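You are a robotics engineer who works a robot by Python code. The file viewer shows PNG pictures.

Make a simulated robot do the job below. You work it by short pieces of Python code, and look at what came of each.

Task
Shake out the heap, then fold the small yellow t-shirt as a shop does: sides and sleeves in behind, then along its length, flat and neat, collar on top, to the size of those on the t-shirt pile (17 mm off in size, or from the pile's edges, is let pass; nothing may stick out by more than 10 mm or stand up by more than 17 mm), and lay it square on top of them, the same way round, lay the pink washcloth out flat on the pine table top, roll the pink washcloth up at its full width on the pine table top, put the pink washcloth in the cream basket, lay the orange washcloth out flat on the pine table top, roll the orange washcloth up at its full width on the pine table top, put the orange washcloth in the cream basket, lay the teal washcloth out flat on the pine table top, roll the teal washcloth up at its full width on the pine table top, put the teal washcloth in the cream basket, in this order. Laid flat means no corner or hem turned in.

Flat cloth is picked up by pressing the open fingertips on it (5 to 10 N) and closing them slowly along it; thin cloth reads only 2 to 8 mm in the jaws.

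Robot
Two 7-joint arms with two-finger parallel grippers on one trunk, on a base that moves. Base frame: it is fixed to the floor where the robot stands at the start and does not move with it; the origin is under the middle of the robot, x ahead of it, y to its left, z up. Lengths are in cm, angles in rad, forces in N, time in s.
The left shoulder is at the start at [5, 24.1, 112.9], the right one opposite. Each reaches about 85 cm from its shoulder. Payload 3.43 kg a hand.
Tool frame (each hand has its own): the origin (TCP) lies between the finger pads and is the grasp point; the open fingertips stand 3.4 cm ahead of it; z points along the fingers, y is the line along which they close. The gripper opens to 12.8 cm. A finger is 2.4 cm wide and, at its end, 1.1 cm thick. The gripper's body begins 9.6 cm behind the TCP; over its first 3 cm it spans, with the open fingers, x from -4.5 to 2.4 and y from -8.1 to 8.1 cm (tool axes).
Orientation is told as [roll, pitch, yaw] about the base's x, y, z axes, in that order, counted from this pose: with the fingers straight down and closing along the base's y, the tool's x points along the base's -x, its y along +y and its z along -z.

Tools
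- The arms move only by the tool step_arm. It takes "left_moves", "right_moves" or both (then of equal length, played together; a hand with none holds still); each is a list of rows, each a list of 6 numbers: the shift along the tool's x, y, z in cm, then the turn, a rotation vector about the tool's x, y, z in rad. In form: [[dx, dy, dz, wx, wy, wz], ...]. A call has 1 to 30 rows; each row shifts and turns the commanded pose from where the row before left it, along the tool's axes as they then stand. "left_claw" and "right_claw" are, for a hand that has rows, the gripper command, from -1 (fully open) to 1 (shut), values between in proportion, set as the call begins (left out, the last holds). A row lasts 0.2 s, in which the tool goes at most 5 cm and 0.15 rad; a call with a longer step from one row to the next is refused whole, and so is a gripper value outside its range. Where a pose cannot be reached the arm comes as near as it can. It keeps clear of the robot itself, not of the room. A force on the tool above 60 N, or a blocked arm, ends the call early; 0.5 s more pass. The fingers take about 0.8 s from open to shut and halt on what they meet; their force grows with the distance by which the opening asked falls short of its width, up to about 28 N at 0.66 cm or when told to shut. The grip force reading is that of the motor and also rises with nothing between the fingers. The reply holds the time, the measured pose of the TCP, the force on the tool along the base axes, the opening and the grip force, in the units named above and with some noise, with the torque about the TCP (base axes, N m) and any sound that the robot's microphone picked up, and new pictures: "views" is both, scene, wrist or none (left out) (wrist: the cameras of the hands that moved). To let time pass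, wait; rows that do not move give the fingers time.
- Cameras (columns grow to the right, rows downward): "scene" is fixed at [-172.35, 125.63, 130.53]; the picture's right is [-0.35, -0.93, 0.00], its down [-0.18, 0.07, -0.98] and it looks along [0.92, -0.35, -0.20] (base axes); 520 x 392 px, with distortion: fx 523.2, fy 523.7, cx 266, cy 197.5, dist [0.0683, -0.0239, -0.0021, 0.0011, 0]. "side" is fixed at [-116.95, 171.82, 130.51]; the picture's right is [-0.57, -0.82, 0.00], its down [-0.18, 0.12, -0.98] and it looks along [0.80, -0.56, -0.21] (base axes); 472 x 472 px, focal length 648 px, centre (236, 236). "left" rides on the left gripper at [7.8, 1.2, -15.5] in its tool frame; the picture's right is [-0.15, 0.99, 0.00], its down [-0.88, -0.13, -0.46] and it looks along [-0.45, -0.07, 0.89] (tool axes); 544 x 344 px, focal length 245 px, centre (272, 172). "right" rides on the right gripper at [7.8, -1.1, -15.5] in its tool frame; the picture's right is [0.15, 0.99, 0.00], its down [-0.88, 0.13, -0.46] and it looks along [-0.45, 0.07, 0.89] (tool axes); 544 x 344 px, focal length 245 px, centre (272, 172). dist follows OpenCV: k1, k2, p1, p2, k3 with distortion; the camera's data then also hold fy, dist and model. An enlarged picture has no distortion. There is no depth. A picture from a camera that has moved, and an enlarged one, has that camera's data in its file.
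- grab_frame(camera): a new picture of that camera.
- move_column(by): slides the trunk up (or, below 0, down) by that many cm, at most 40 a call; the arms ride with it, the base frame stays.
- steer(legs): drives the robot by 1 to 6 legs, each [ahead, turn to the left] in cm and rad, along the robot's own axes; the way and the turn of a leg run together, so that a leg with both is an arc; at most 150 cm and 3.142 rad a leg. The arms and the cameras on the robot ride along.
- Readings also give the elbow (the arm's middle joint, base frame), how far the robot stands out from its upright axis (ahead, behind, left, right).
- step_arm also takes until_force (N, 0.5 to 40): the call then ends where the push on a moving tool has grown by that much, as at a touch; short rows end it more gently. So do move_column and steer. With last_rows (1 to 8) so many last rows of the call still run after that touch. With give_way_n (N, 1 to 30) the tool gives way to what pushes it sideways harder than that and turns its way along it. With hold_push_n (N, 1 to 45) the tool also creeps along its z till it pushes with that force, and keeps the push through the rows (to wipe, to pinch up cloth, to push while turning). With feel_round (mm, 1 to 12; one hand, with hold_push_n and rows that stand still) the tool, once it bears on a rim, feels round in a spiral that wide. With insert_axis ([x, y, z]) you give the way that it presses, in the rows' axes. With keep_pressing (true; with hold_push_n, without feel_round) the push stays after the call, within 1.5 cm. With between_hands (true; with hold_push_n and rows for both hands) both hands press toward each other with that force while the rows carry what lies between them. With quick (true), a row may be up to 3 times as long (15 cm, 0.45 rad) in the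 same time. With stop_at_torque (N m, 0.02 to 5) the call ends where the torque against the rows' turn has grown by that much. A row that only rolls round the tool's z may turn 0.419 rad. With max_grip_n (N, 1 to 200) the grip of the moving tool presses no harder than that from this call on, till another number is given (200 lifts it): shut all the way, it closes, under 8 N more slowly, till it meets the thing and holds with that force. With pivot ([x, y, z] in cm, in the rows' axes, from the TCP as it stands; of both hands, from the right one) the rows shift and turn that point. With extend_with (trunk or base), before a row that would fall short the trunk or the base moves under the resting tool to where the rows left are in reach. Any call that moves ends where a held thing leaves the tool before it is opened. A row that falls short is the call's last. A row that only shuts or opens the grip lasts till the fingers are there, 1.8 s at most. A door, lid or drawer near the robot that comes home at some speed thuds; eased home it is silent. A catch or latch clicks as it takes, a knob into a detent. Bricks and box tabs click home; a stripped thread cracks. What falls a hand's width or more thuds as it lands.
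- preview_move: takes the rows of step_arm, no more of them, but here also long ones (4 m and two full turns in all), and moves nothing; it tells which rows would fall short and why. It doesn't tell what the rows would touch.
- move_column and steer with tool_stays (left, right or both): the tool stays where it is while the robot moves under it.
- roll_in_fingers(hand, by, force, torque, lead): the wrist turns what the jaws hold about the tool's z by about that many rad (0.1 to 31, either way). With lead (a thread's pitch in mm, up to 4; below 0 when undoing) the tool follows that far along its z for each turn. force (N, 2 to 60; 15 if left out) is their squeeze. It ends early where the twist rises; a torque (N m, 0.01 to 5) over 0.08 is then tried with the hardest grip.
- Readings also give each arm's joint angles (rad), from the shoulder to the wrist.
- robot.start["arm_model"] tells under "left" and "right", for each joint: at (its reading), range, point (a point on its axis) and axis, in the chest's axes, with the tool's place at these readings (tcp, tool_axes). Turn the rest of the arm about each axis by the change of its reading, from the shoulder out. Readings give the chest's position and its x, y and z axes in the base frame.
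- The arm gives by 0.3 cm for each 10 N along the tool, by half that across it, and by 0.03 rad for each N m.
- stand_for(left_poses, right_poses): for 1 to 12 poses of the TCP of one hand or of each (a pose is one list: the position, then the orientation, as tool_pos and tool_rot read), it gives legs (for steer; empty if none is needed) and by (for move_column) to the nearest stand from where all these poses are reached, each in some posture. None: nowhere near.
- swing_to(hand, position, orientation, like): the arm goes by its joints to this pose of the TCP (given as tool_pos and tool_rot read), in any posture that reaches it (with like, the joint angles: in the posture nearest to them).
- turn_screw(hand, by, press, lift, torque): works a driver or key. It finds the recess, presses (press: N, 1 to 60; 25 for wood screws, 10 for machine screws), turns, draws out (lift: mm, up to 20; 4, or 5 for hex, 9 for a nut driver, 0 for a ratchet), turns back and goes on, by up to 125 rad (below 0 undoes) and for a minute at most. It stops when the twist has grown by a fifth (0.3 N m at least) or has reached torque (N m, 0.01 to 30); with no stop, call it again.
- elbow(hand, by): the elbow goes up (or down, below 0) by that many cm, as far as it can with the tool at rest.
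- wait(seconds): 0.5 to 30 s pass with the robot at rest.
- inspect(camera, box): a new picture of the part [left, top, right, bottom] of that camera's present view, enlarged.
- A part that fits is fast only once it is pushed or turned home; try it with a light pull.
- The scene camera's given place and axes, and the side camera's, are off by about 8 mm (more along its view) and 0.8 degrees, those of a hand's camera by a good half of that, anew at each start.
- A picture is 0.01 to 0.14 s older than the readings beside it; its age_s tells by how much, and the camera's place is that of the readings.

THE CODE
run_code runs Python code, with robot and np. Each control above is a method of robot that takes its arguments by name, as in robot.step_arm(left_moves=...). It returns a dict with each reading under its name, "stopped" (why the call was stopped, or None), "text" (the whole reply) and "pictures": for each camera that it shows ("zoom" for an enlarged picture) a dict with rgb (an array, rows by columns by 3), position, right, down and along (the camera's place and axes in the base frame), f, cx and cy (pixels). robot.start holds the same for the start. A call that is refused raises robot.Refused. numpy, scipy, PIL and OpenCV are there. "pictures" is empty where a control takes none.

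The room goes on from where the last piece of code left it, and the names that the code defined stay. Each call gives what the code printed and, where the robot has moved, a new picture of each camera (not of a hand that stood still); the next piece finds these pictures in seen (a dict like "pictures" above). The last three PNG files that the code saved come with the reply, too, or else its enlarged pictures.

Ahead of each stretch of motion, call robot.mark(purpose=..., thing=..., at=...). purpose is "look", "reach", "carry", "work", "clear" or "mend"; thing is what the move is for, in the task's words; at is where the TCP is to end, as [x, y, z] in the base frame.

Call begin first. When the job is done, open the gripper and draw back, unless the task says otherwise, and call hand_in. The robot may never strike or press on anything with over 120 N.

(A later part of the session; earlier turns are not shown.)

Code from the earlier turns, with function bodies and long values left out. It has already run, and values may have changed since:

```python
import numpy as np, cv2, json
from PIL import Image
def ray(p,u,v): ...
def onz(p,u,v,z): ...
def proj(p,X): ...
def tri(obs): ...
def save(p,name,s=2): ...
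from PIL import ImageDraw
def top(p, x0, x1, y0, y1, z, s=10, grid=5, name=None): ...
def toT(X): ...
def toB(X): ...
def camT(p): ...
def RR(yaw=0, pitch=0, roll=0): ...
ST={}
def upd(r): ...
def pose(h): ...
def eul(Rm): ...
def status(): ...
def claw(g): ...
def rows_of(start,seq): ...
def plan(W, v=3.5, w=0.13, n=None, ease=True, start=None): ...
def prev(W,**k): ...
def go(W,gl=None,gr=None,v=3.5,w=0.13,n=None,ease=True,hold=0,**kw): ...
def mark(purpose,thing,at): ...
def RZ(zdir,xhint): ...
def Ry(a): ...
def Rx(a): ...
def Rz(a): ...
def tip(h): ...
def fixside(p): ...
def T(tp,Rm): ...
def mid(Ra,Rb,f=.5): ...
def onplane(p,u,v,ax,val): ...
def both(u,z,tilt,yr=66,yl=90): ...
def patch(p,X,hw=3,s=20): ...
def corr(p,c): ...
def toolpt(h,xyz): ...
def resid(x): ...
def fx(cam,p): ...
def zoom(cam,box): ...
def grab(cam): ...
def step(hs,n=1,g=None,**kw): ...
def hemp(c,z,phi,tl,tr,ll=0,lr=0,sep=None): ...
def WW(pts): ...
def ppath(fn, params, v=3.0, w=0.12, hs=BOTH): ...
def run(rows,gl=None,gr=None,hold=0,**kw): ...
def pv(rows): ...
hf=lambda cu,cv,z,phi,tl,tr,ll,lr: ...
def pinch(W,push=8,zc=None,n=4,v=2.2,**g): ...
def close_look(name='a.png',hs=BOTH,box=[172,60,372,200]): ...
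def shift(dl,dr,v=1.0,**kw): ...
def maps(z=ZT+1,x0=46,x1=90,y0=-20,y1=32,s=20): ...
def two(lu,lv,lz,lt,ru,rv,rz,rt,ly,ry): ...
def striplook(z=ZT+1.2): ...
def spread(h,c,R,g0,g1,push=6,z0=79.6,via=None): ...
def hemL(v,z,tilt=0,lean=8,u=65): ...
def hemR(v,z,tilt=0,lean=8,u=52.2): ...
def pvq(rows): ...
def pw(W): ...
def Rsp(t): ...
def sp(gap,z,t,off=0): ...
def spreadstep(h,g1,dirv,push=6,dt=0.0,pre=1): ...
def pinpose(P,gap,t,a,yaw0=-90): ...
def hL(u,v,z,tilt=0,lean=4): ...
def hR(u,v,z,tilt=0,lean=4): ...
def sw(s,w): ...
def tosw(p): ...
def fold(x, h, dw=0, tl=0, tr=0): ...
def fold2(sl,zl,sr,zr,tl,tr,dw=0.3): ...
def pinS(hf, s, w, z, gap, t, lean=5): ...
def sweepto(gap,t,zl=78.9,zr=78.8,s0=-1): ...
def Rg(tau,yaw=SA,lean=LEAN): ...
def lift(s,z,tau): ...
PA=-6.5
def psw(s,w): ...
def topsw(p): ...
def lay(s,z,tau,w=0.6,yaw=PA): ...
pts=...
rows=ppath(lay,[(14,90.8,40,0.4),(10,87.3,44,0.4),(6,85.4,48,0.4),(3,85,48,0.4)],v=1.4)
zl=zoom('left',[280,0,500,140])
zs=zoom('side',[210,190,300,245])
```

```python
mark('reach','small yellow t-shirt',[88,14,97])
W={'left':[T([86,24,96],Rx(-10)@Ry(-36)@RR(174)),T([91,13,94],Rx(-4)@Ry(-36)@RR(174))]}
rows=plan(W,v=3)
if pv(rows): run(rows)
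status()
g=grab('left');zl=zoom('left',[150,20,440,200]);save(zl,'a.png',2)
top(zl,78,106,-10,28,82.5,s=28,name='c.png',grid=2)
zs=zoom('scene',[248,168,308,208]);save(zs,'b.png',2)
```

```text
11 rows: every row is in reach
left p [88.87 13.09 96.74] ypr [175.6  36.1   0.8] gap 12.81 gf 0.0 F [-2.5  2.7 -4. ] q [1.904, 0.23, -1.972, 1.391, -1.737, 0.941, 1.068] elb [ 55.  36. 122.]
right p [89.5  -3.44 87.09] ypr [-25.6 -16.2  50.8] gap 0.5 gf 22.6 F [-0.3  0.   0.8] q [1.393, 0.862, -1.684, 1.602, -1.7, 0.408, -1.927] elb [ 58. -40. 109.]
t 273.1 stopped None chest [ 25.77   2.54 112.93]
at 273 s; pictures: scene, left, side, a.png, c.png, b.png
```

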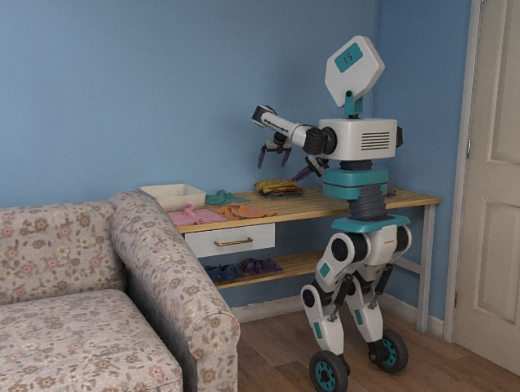

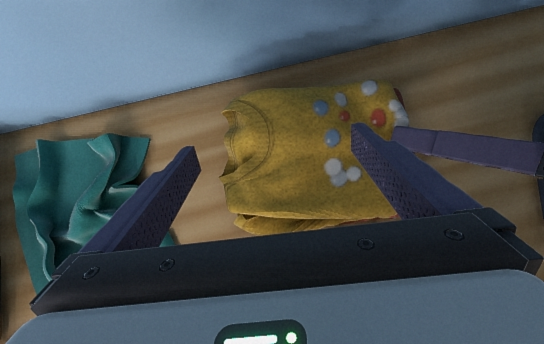

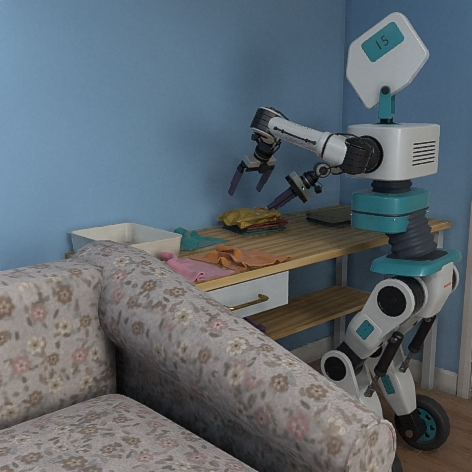

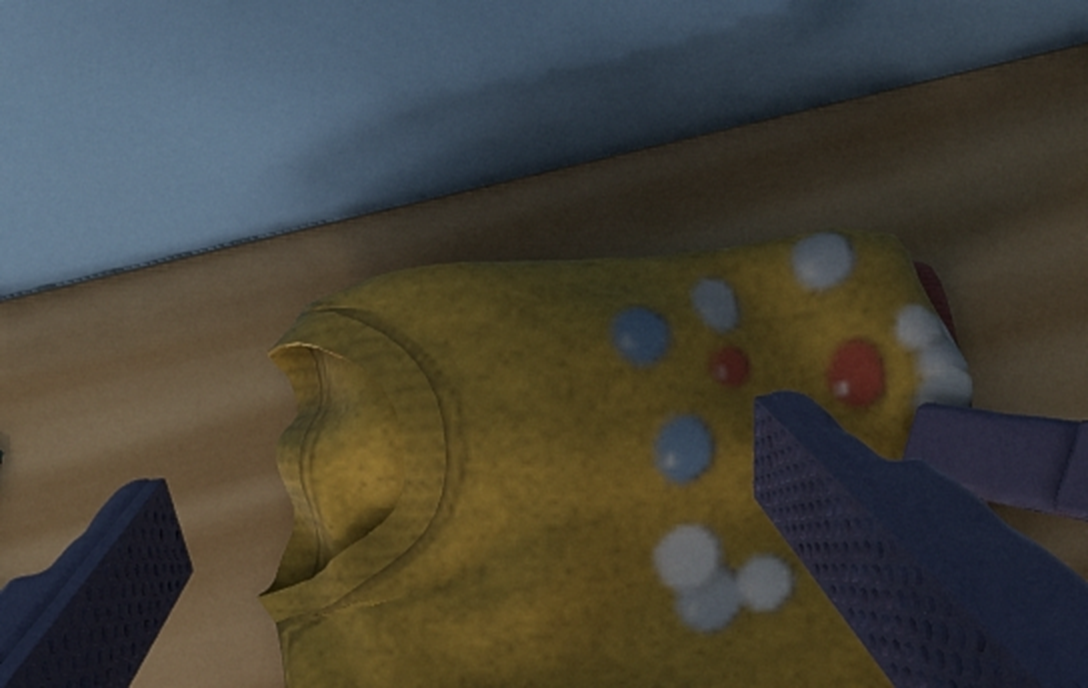

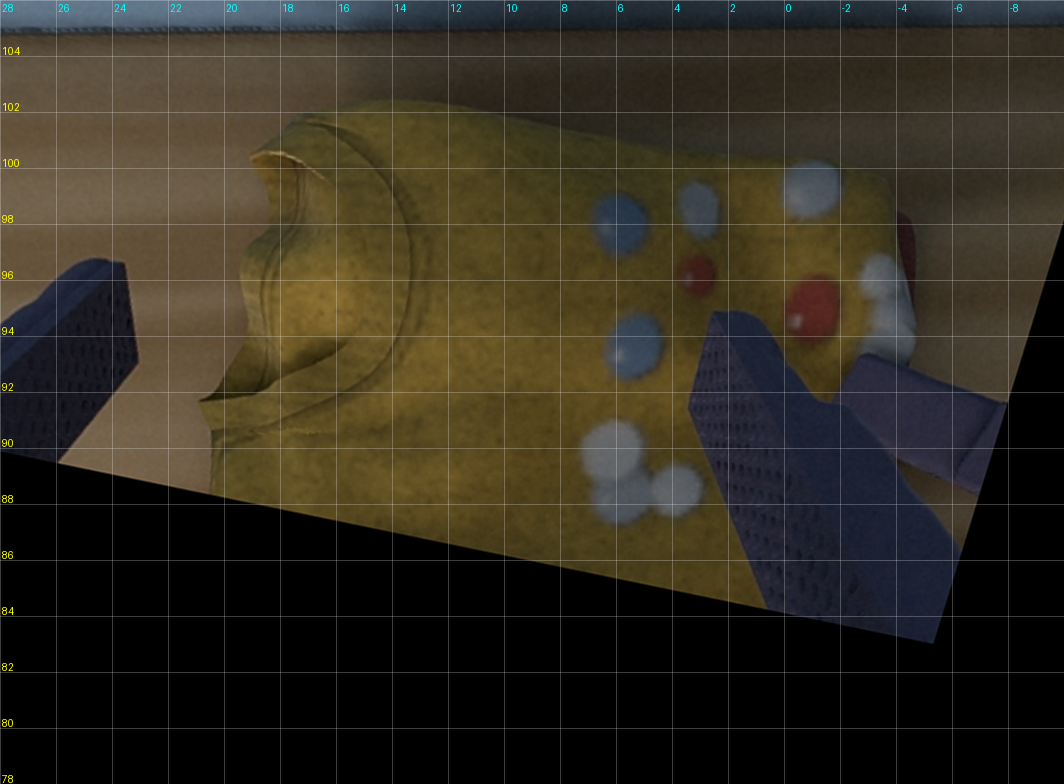

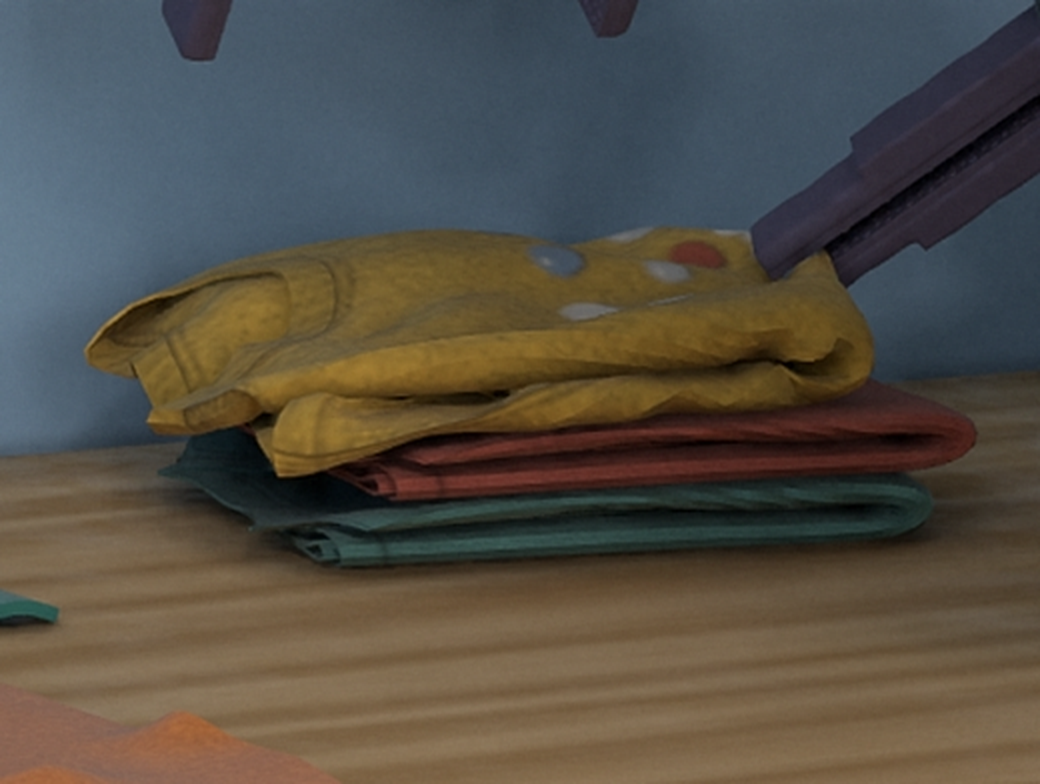

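```python
save(zoom('left',[210,160,340,240]),'a.png',2)
save(zoom('side',[215,200,262,235]),'b.png',2)
save(zoom('right',[230,0,430,130]),'c.png',2)
```

```text
at 273 s; pictures: a.png, b.png, c.png
```

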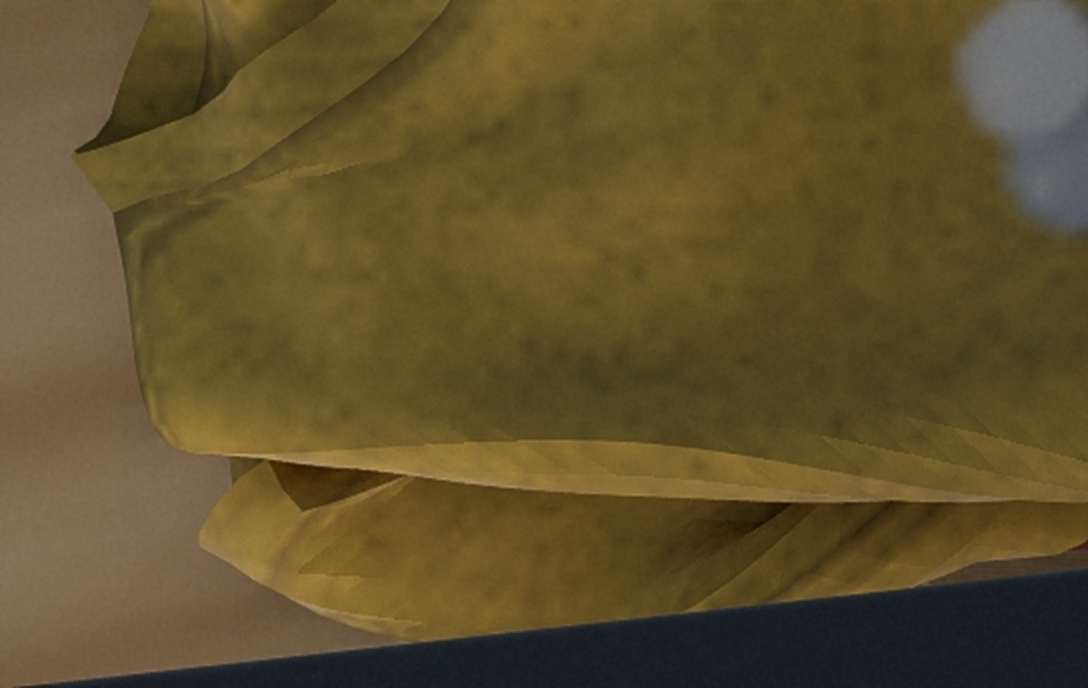

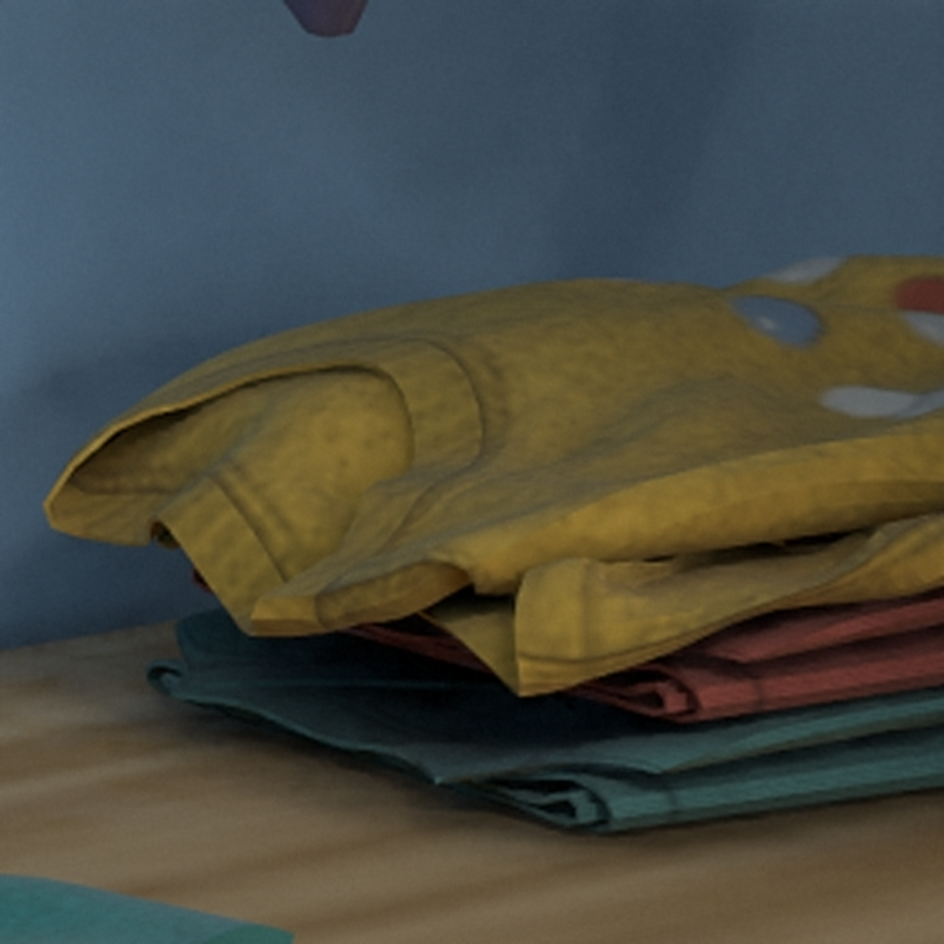

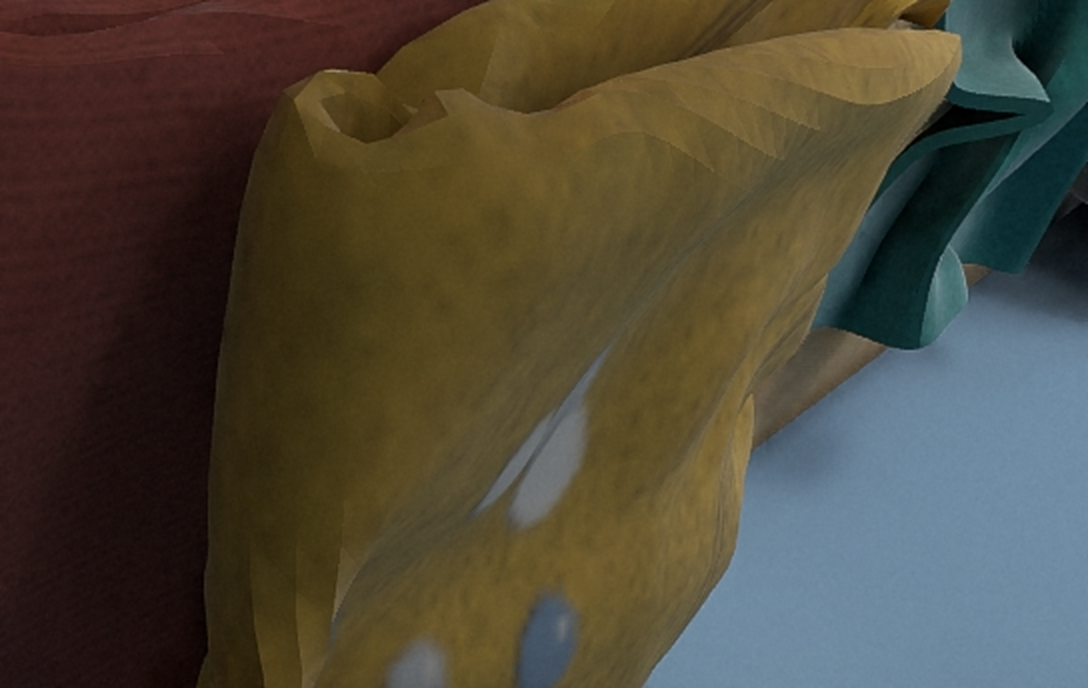

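```python
mark('carry','small yellow t-shirt',[89.2,-5.7,86.7])
run(ppath(lay,[(3,85,48,0.4),(0.8,84.7,48,0.3)],v=0.8))
def Lp(s,w,z,lean=32,tilt=0,yaw=180): return T([*psw(s,w),z],Rz(PA)@Ry(-lean)@Rx(tilt)@RR(yaw))
mark('mend','small yellow t-shirt',[93,6,86.5])
W={'left':[Lp(11.3,4.6,89),Lp(11.3,4.8,86.5)]}
rows=plan(W,v=2.0)
if pv(rows):
    run(rows,gl=6,max_grip_n=200,hold=2)
    F0=np.array(ST['left_ft_force']);print(F0)
    g1=zoom('left',[130,10,440,230]);top(g1,78,106,-10,28,84,s=28,name='a.png',grid=2)
    r=run(plan({'left':[Lp(11.3,4.8,83.2)]},n=6,ease=False),until_force=7)
    print(tip('left').round(2),ST['left_ft_force'])
    zs=zoom('side',[215,195,295,240]);save(zs,'b.png',2)
    g2=zoom('left',[130,10,440,230]);top(g2,78,106,-10,28,83.5,s=28,name='c.png',grid=2)
```

```text
8 rows: every row is in reach
[-1.4  3.5 -1.7]
STOP stopped in row 6 (left hand): the force on the tool changed by as much as was asked; the commanded pose now lies on the row's line, as far along as the tool got
["stopped in row 6 (left hand): the force on the tool changed by as much as was asked; the commanded pose now lies on the row's line, as far along as the tool got"]
[96.66  6.38 84.15] [1.2, -2.1, 2.7]
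at 278 s; pictures: scene, right, left, side, a.png, b.png, c.png
```

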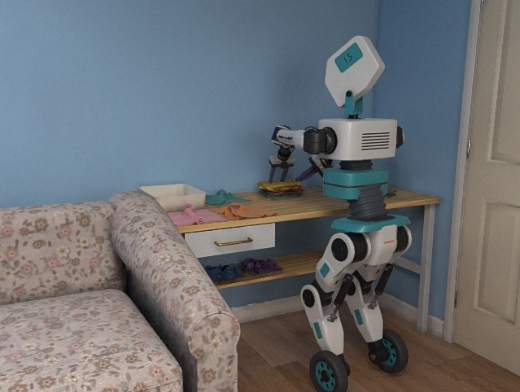

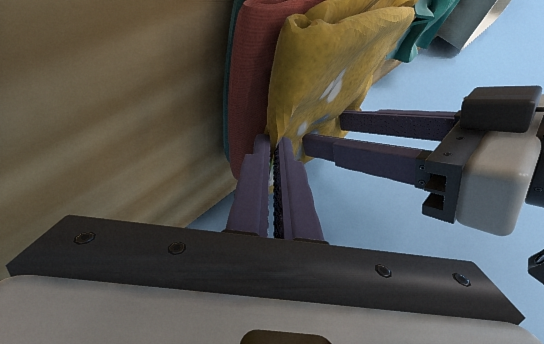

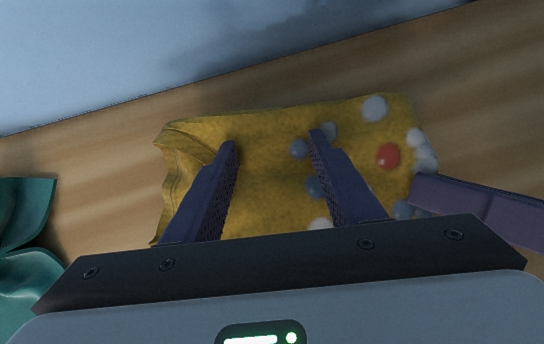

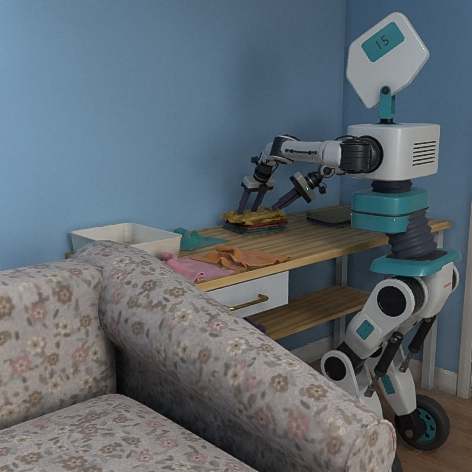

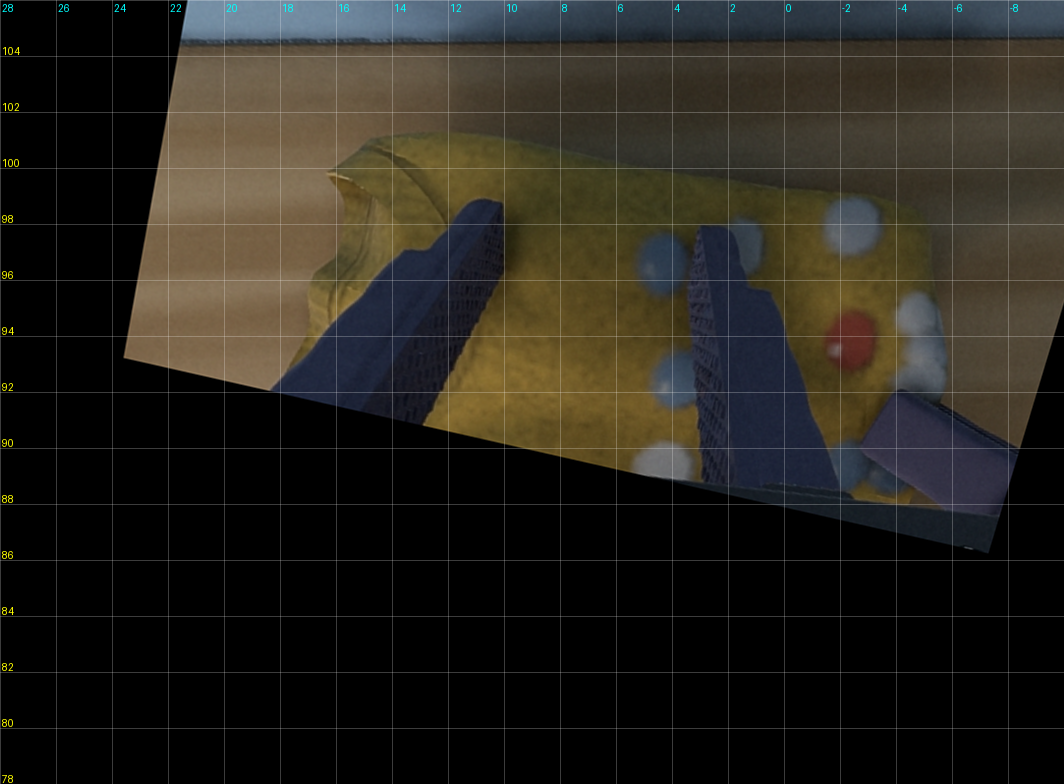

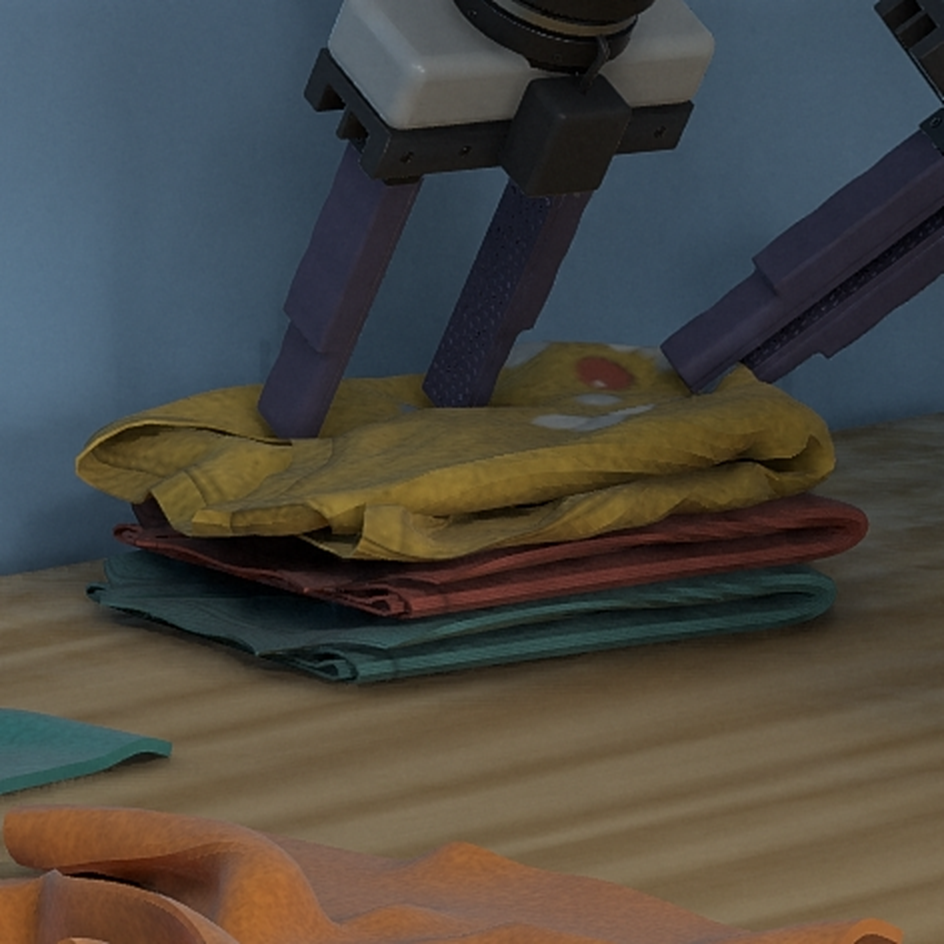

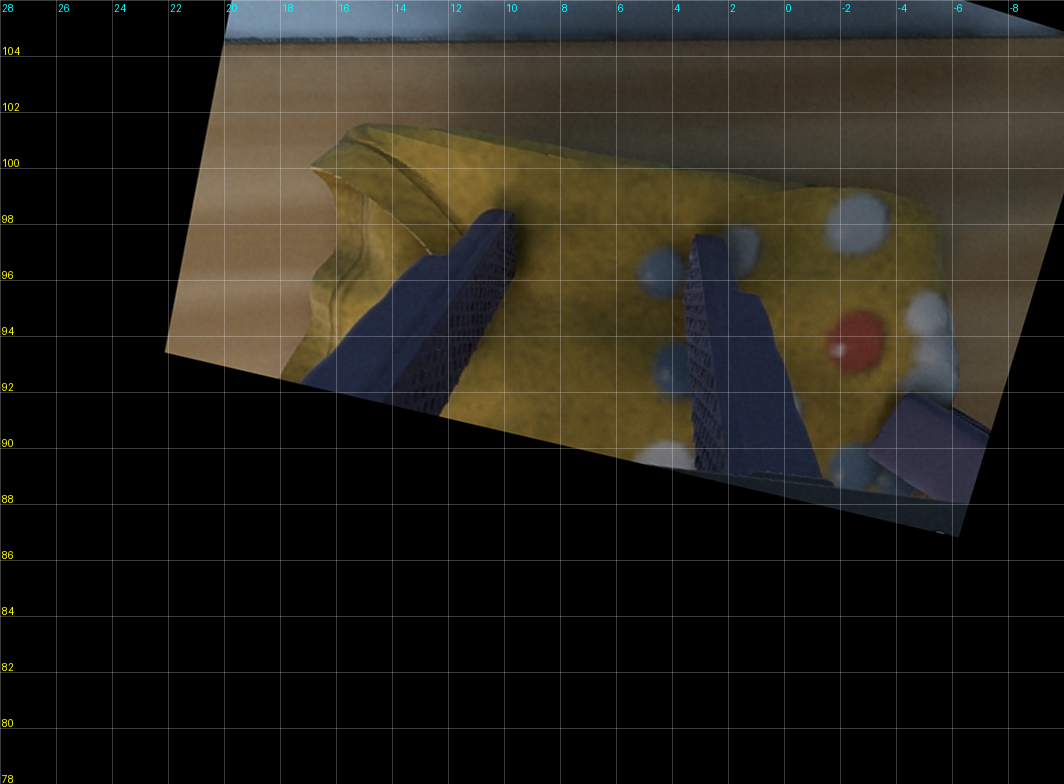

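```python
shift([0,0,-0.25],None,v=1,hold=2);print(tip('left').round(2),ST['left_ft_force'])
run(plan({'left':[Lp(11.3,4.8,87),Lp(13,-3,92,lean=32)]},v=2.2),gl=12.8)
gA=zoom('left',[120,20,440,230]);top(gA,78,106,-10,28,84,s=28,name='a.png',grid=2)
zs=zoom('side',[215,195,295,240]);save(zs,'b.png',2)
zc=zoom('scene',[252,172,308,204]);save(zc,'c.png',2)
```

```text
[96.59  6.37 84.07] [1.5, -2.0, 4.2]
at 281 s; pictures: scene, left, side, a.png, b.png, c.png
```

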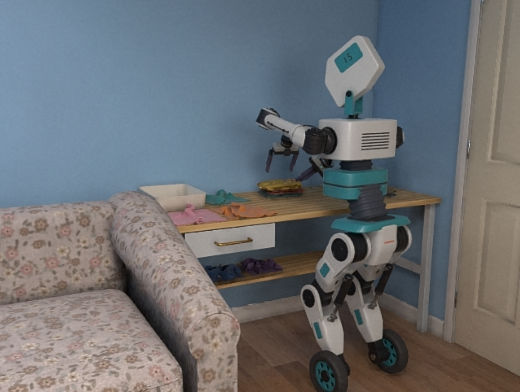

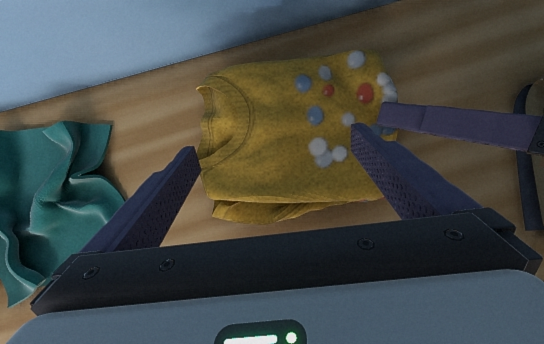

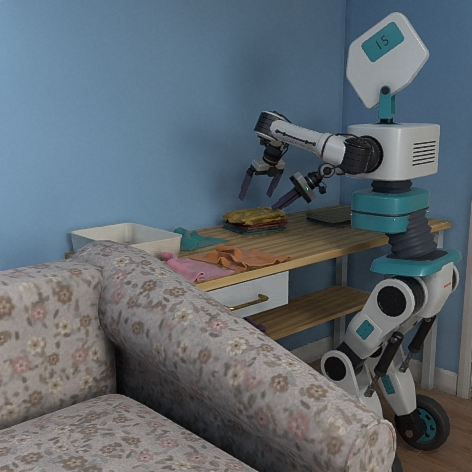

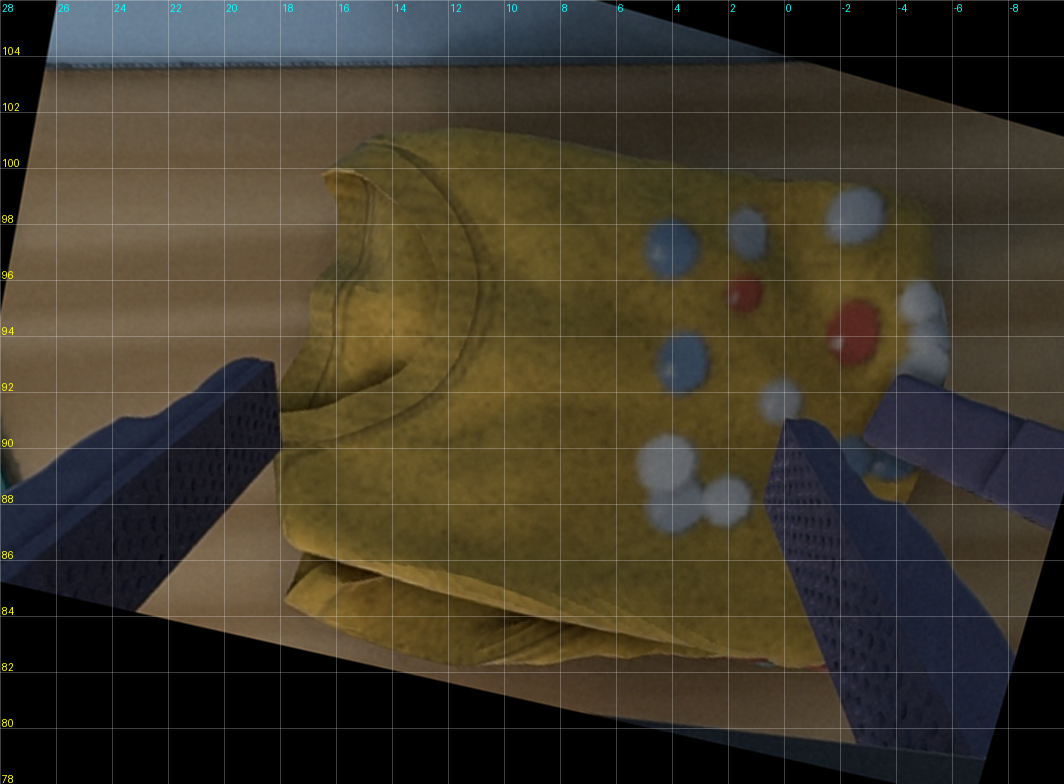

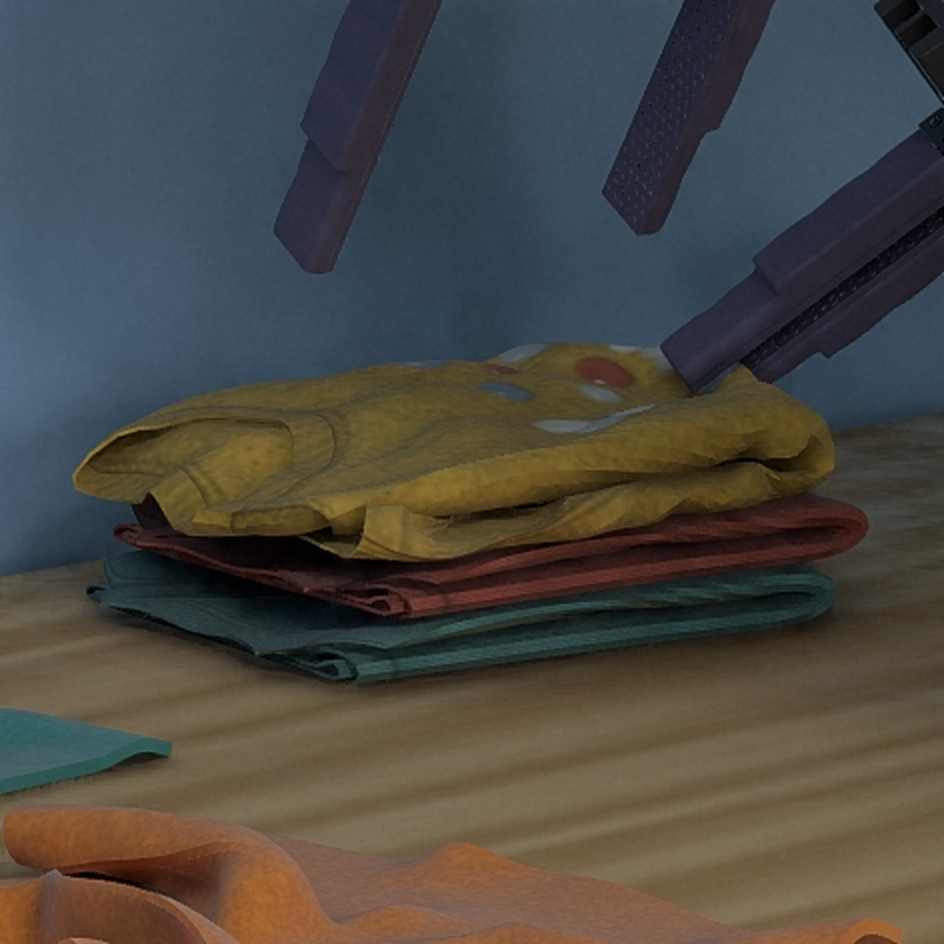

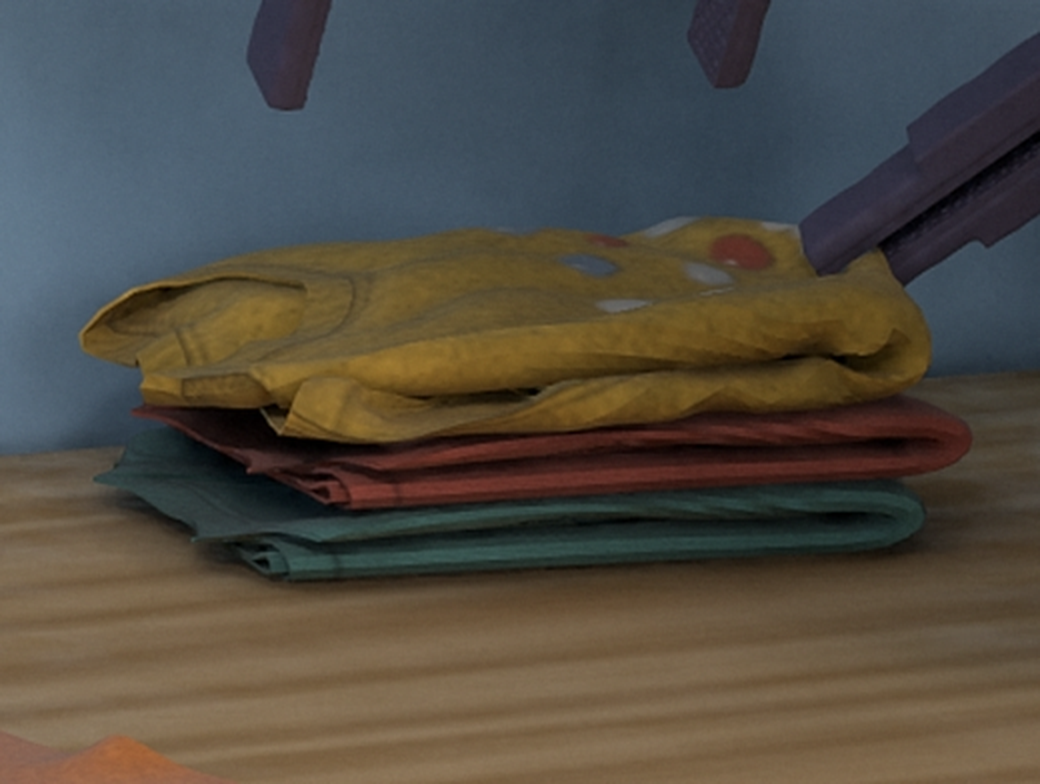

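```python
def mp(p,u,v,z): 
    x=proj(p,[u,v,z])[0];return (p,x[0],x[1])
for k,(m,s_) in {'blue near':((93,3.6),(505,393)),'white':((91.7,0.1),(600,394)),'red big':((94.1,-2.5),(605,372)),'red small':((95.5,1.4),(497,370)),'far peak':((99.9,16.5),(76,483)),'hem corner':((84.6,17.8),(355,557)),'near shoulder':((86.4,17.3),(335,522))}.items():
    X,e=tri([mp(gA,*m,84),(zs,s_[0]/2,s_[1]/2)]);print(k,X.round(1),topsw(X).round(1),e)
print(gA['position'])
```

```text
blue near [92.7  3.7 84.8] [8.2 1.3] [array([0.7, 0.4]), array([-0.8, -0.2])]
white [91.6  0.2 84.5] [4.6 0.5] [array([0.5, 0.3]), array([-0.5, -0.1])]
red big [93.8 -2.3 84.7] [2.4 3.1] [array([0.8, 0.4]), array([-0.8, -0.1])]
red small [95.1  1.7 85.1] [6.5 3.9] [array([-0.2, -0.1]), array([ 0.2, -0.2])]
far peak [100.5  16.8  82.4] [22.1  7.6] [array([2.9, 2.1]), array([-3.2, -2.1])]
hem corner [84.6 18.4 82.2] [21.9 -8.5] [array([0.1, 0.1]), array([-0.1, -0.2])]
near shoulder [86.4 17.6 83. ] [21.3 -6.5] [array([0.5, 0.3]), array([-0.6, -0.3])]
[ 85.26   8.52 111.86]
at 281 s; pictures: none, as the robot has not moved
```

```python
zs=zoom('side',[232,212,272,236]);im=Image.fromarray(zs['rgb'].astype(np.uint8)).resize((1416,1416),Image.LANCZOS);dr=ImageDraw.Draw(im)
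for s_ in (10,13.3,16.5,19.6):
    for z_ in (79,80,81,82,83):
        x=proj(zs,[*psw(s_,-8.9),z_])[0]*3;dr.ellipse([x[0]-3,x[1]-3,x[0]+3,x[1]+3],fill=(0,255,255));dr.text((x[0]+5,x[1]-5),f'{s_},{z_}',fill=(255,255,255))
im.crop((0,250,1416,1150)).save('a.png')
```

```text
at 281 s; pictures: a.png
```

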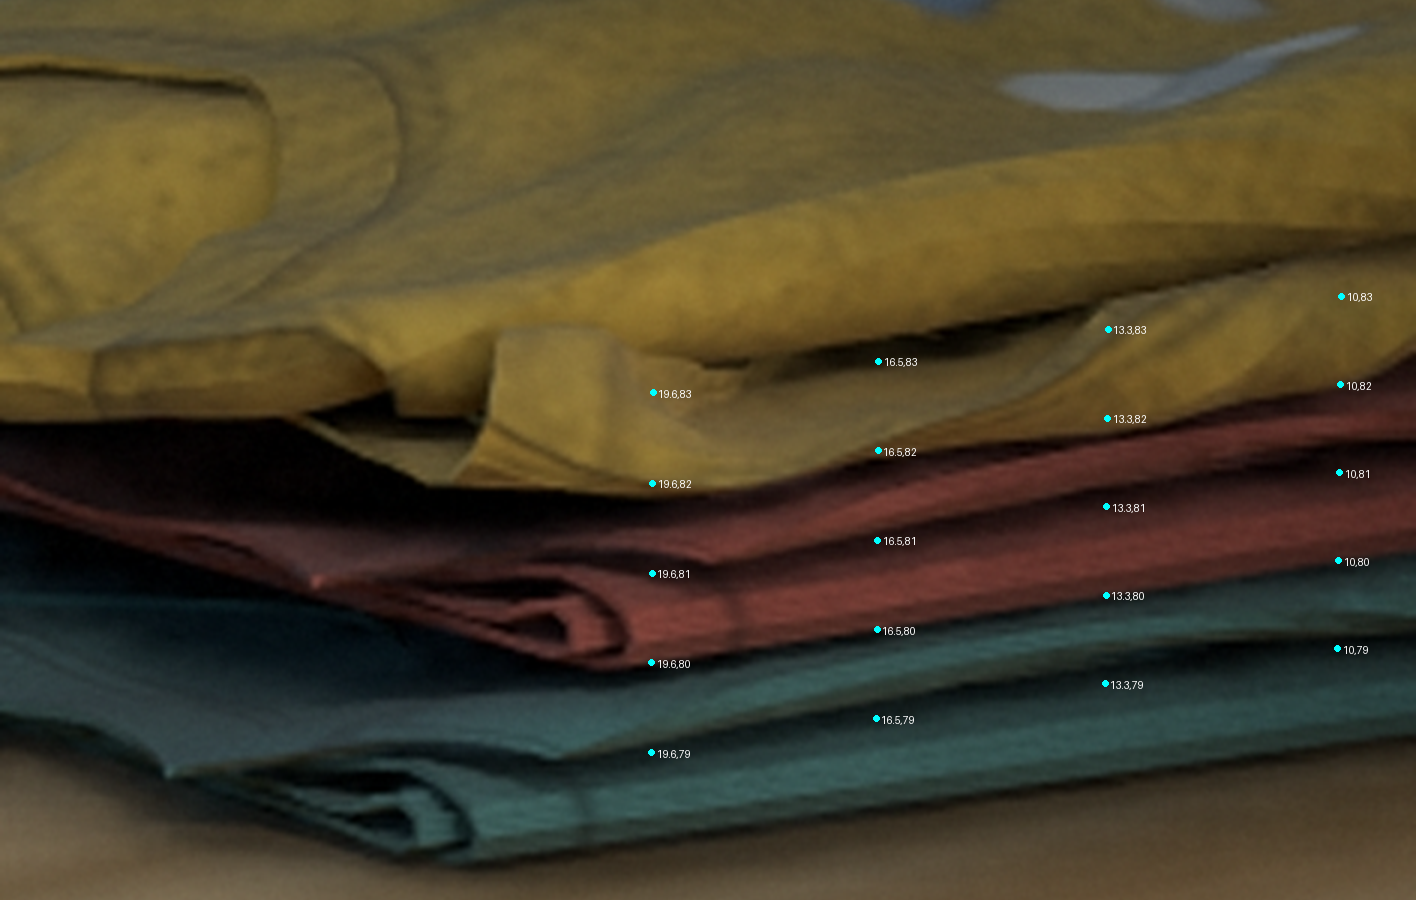

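```python
def Lt(w,z,s=16.4): return Lp(s,w,z,lean=8,tilt=-5)
mark('mend','small yellow t-shirt',[84,13,85.3])
W={'left':[Lt(-10,88),Lt(-12.4,84),Lt(-12.4,81.4)]}
rows=plan(W,v=2.2)
if pv(rows):
    run(rows,gl=3.8,max_grip_n=200)
    print(ST['left_finger_gap'])
    run(plan({'left':[Lt(-11.4,81.2),Lt(-10.7,81.3),Lt(-10.3,81.9),Lt(-8.6,82.0)]},v=0.7))
    print(tip('left').round(2),ST['left_ft_force'])
    g=zoom('left',[100,0,460,230]);top(g,78,100,-6,26,82.8,s=32,name='a.png',grid=2)
    zs=zoom('side',[222,200,292,240]);save(zs,'b.png',2)
```

```text
9 rows: every row is in reach
3.84
[83.84 12.96 82.1 ] [-1.8, -0.4, 0.7]
at 285 s; pictures: scene, left, side, a.png, b.png
```

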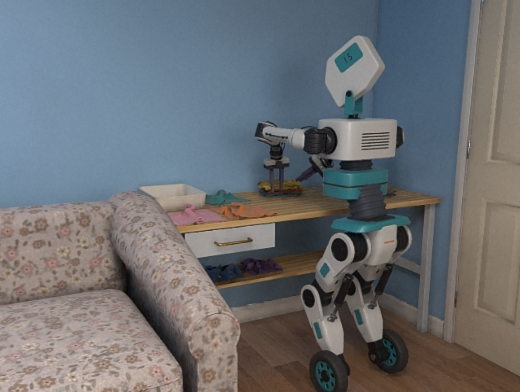

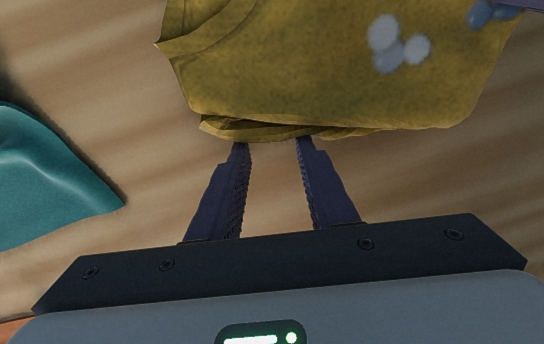

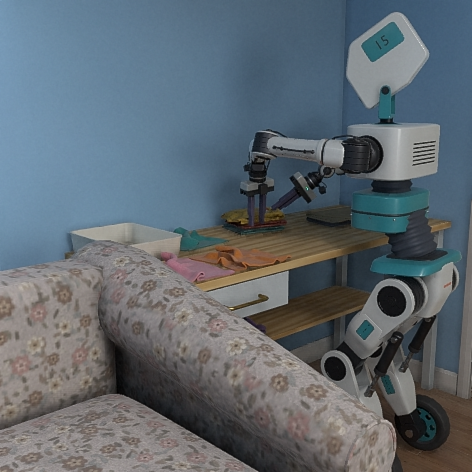

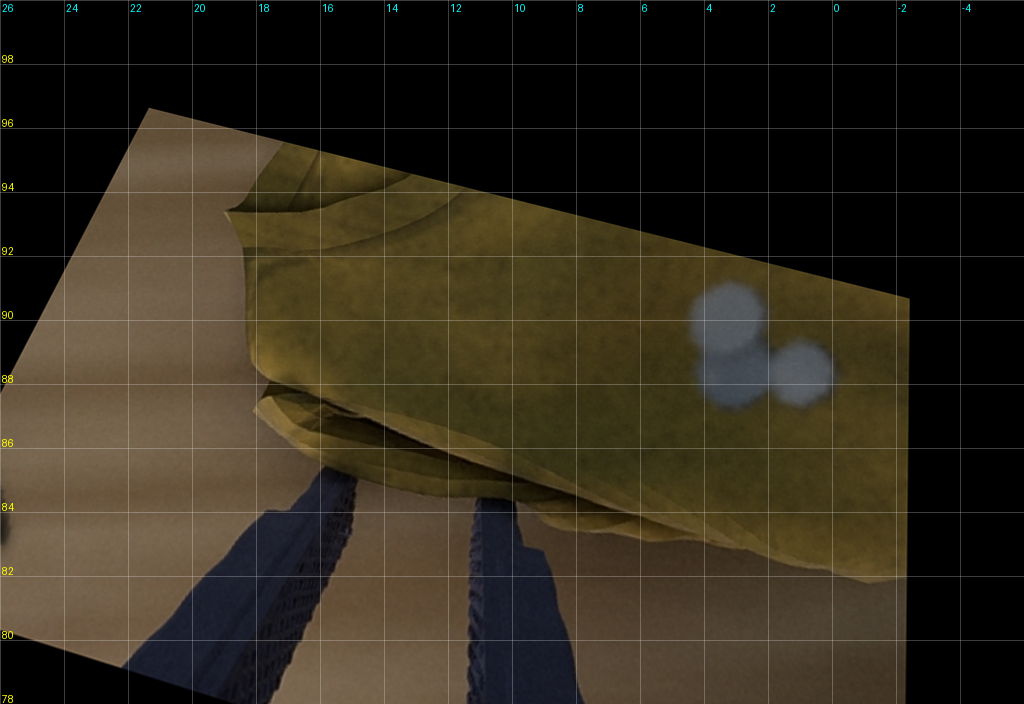

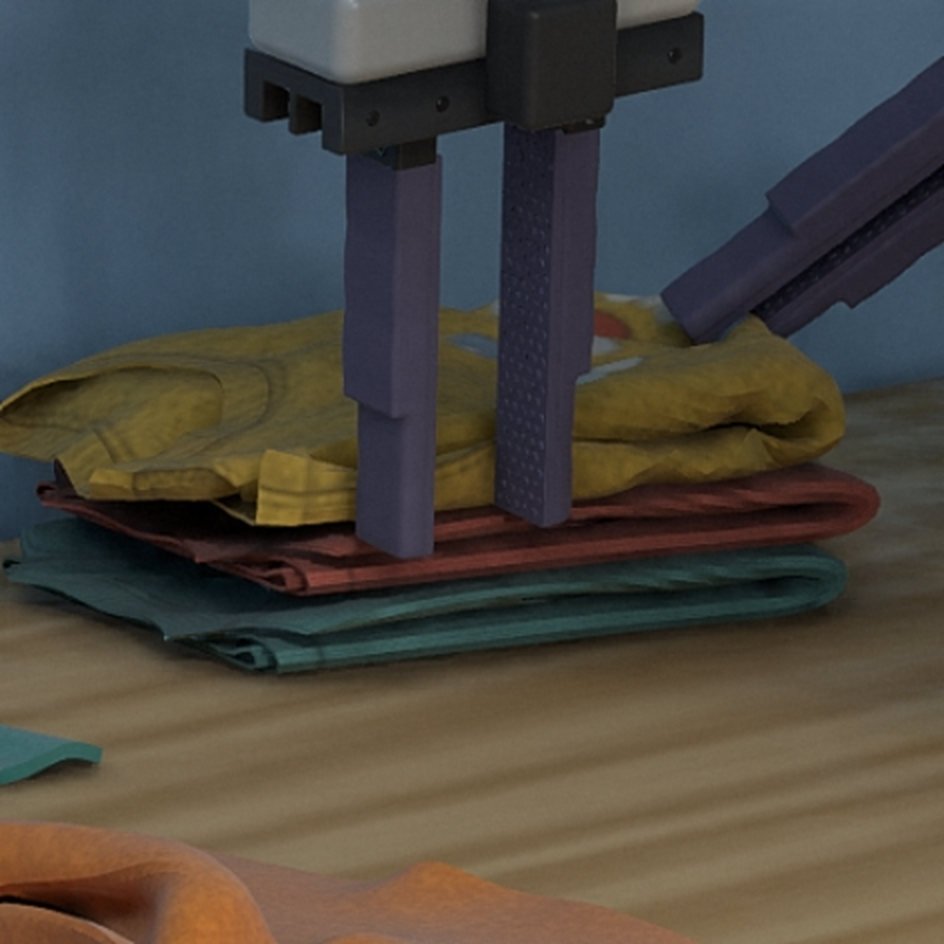

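```python
mark('clear','small yellow t-shirt',[86,11,94])
run(plan({'left':[Lt(-11,82.3),Lt(-11,86),Lp(14,-4,91,lean=30)]},v=2.0))
step(['left'],1,g=12.8)
gA=zoom('left',[120,20,440,230]);top(gA,78,106,-10,28,83.5,s=28,name='a.png',grid=2)
zs=zoom('side',[215,195,295,240]);save(zs,'b.png',2)
zc=zoom('scene',[252,172,308,204]);save(zc,'c.png',2)
```

```text
at 289 s; pictures: scene, left, side, a.png, b.png, c.png
```

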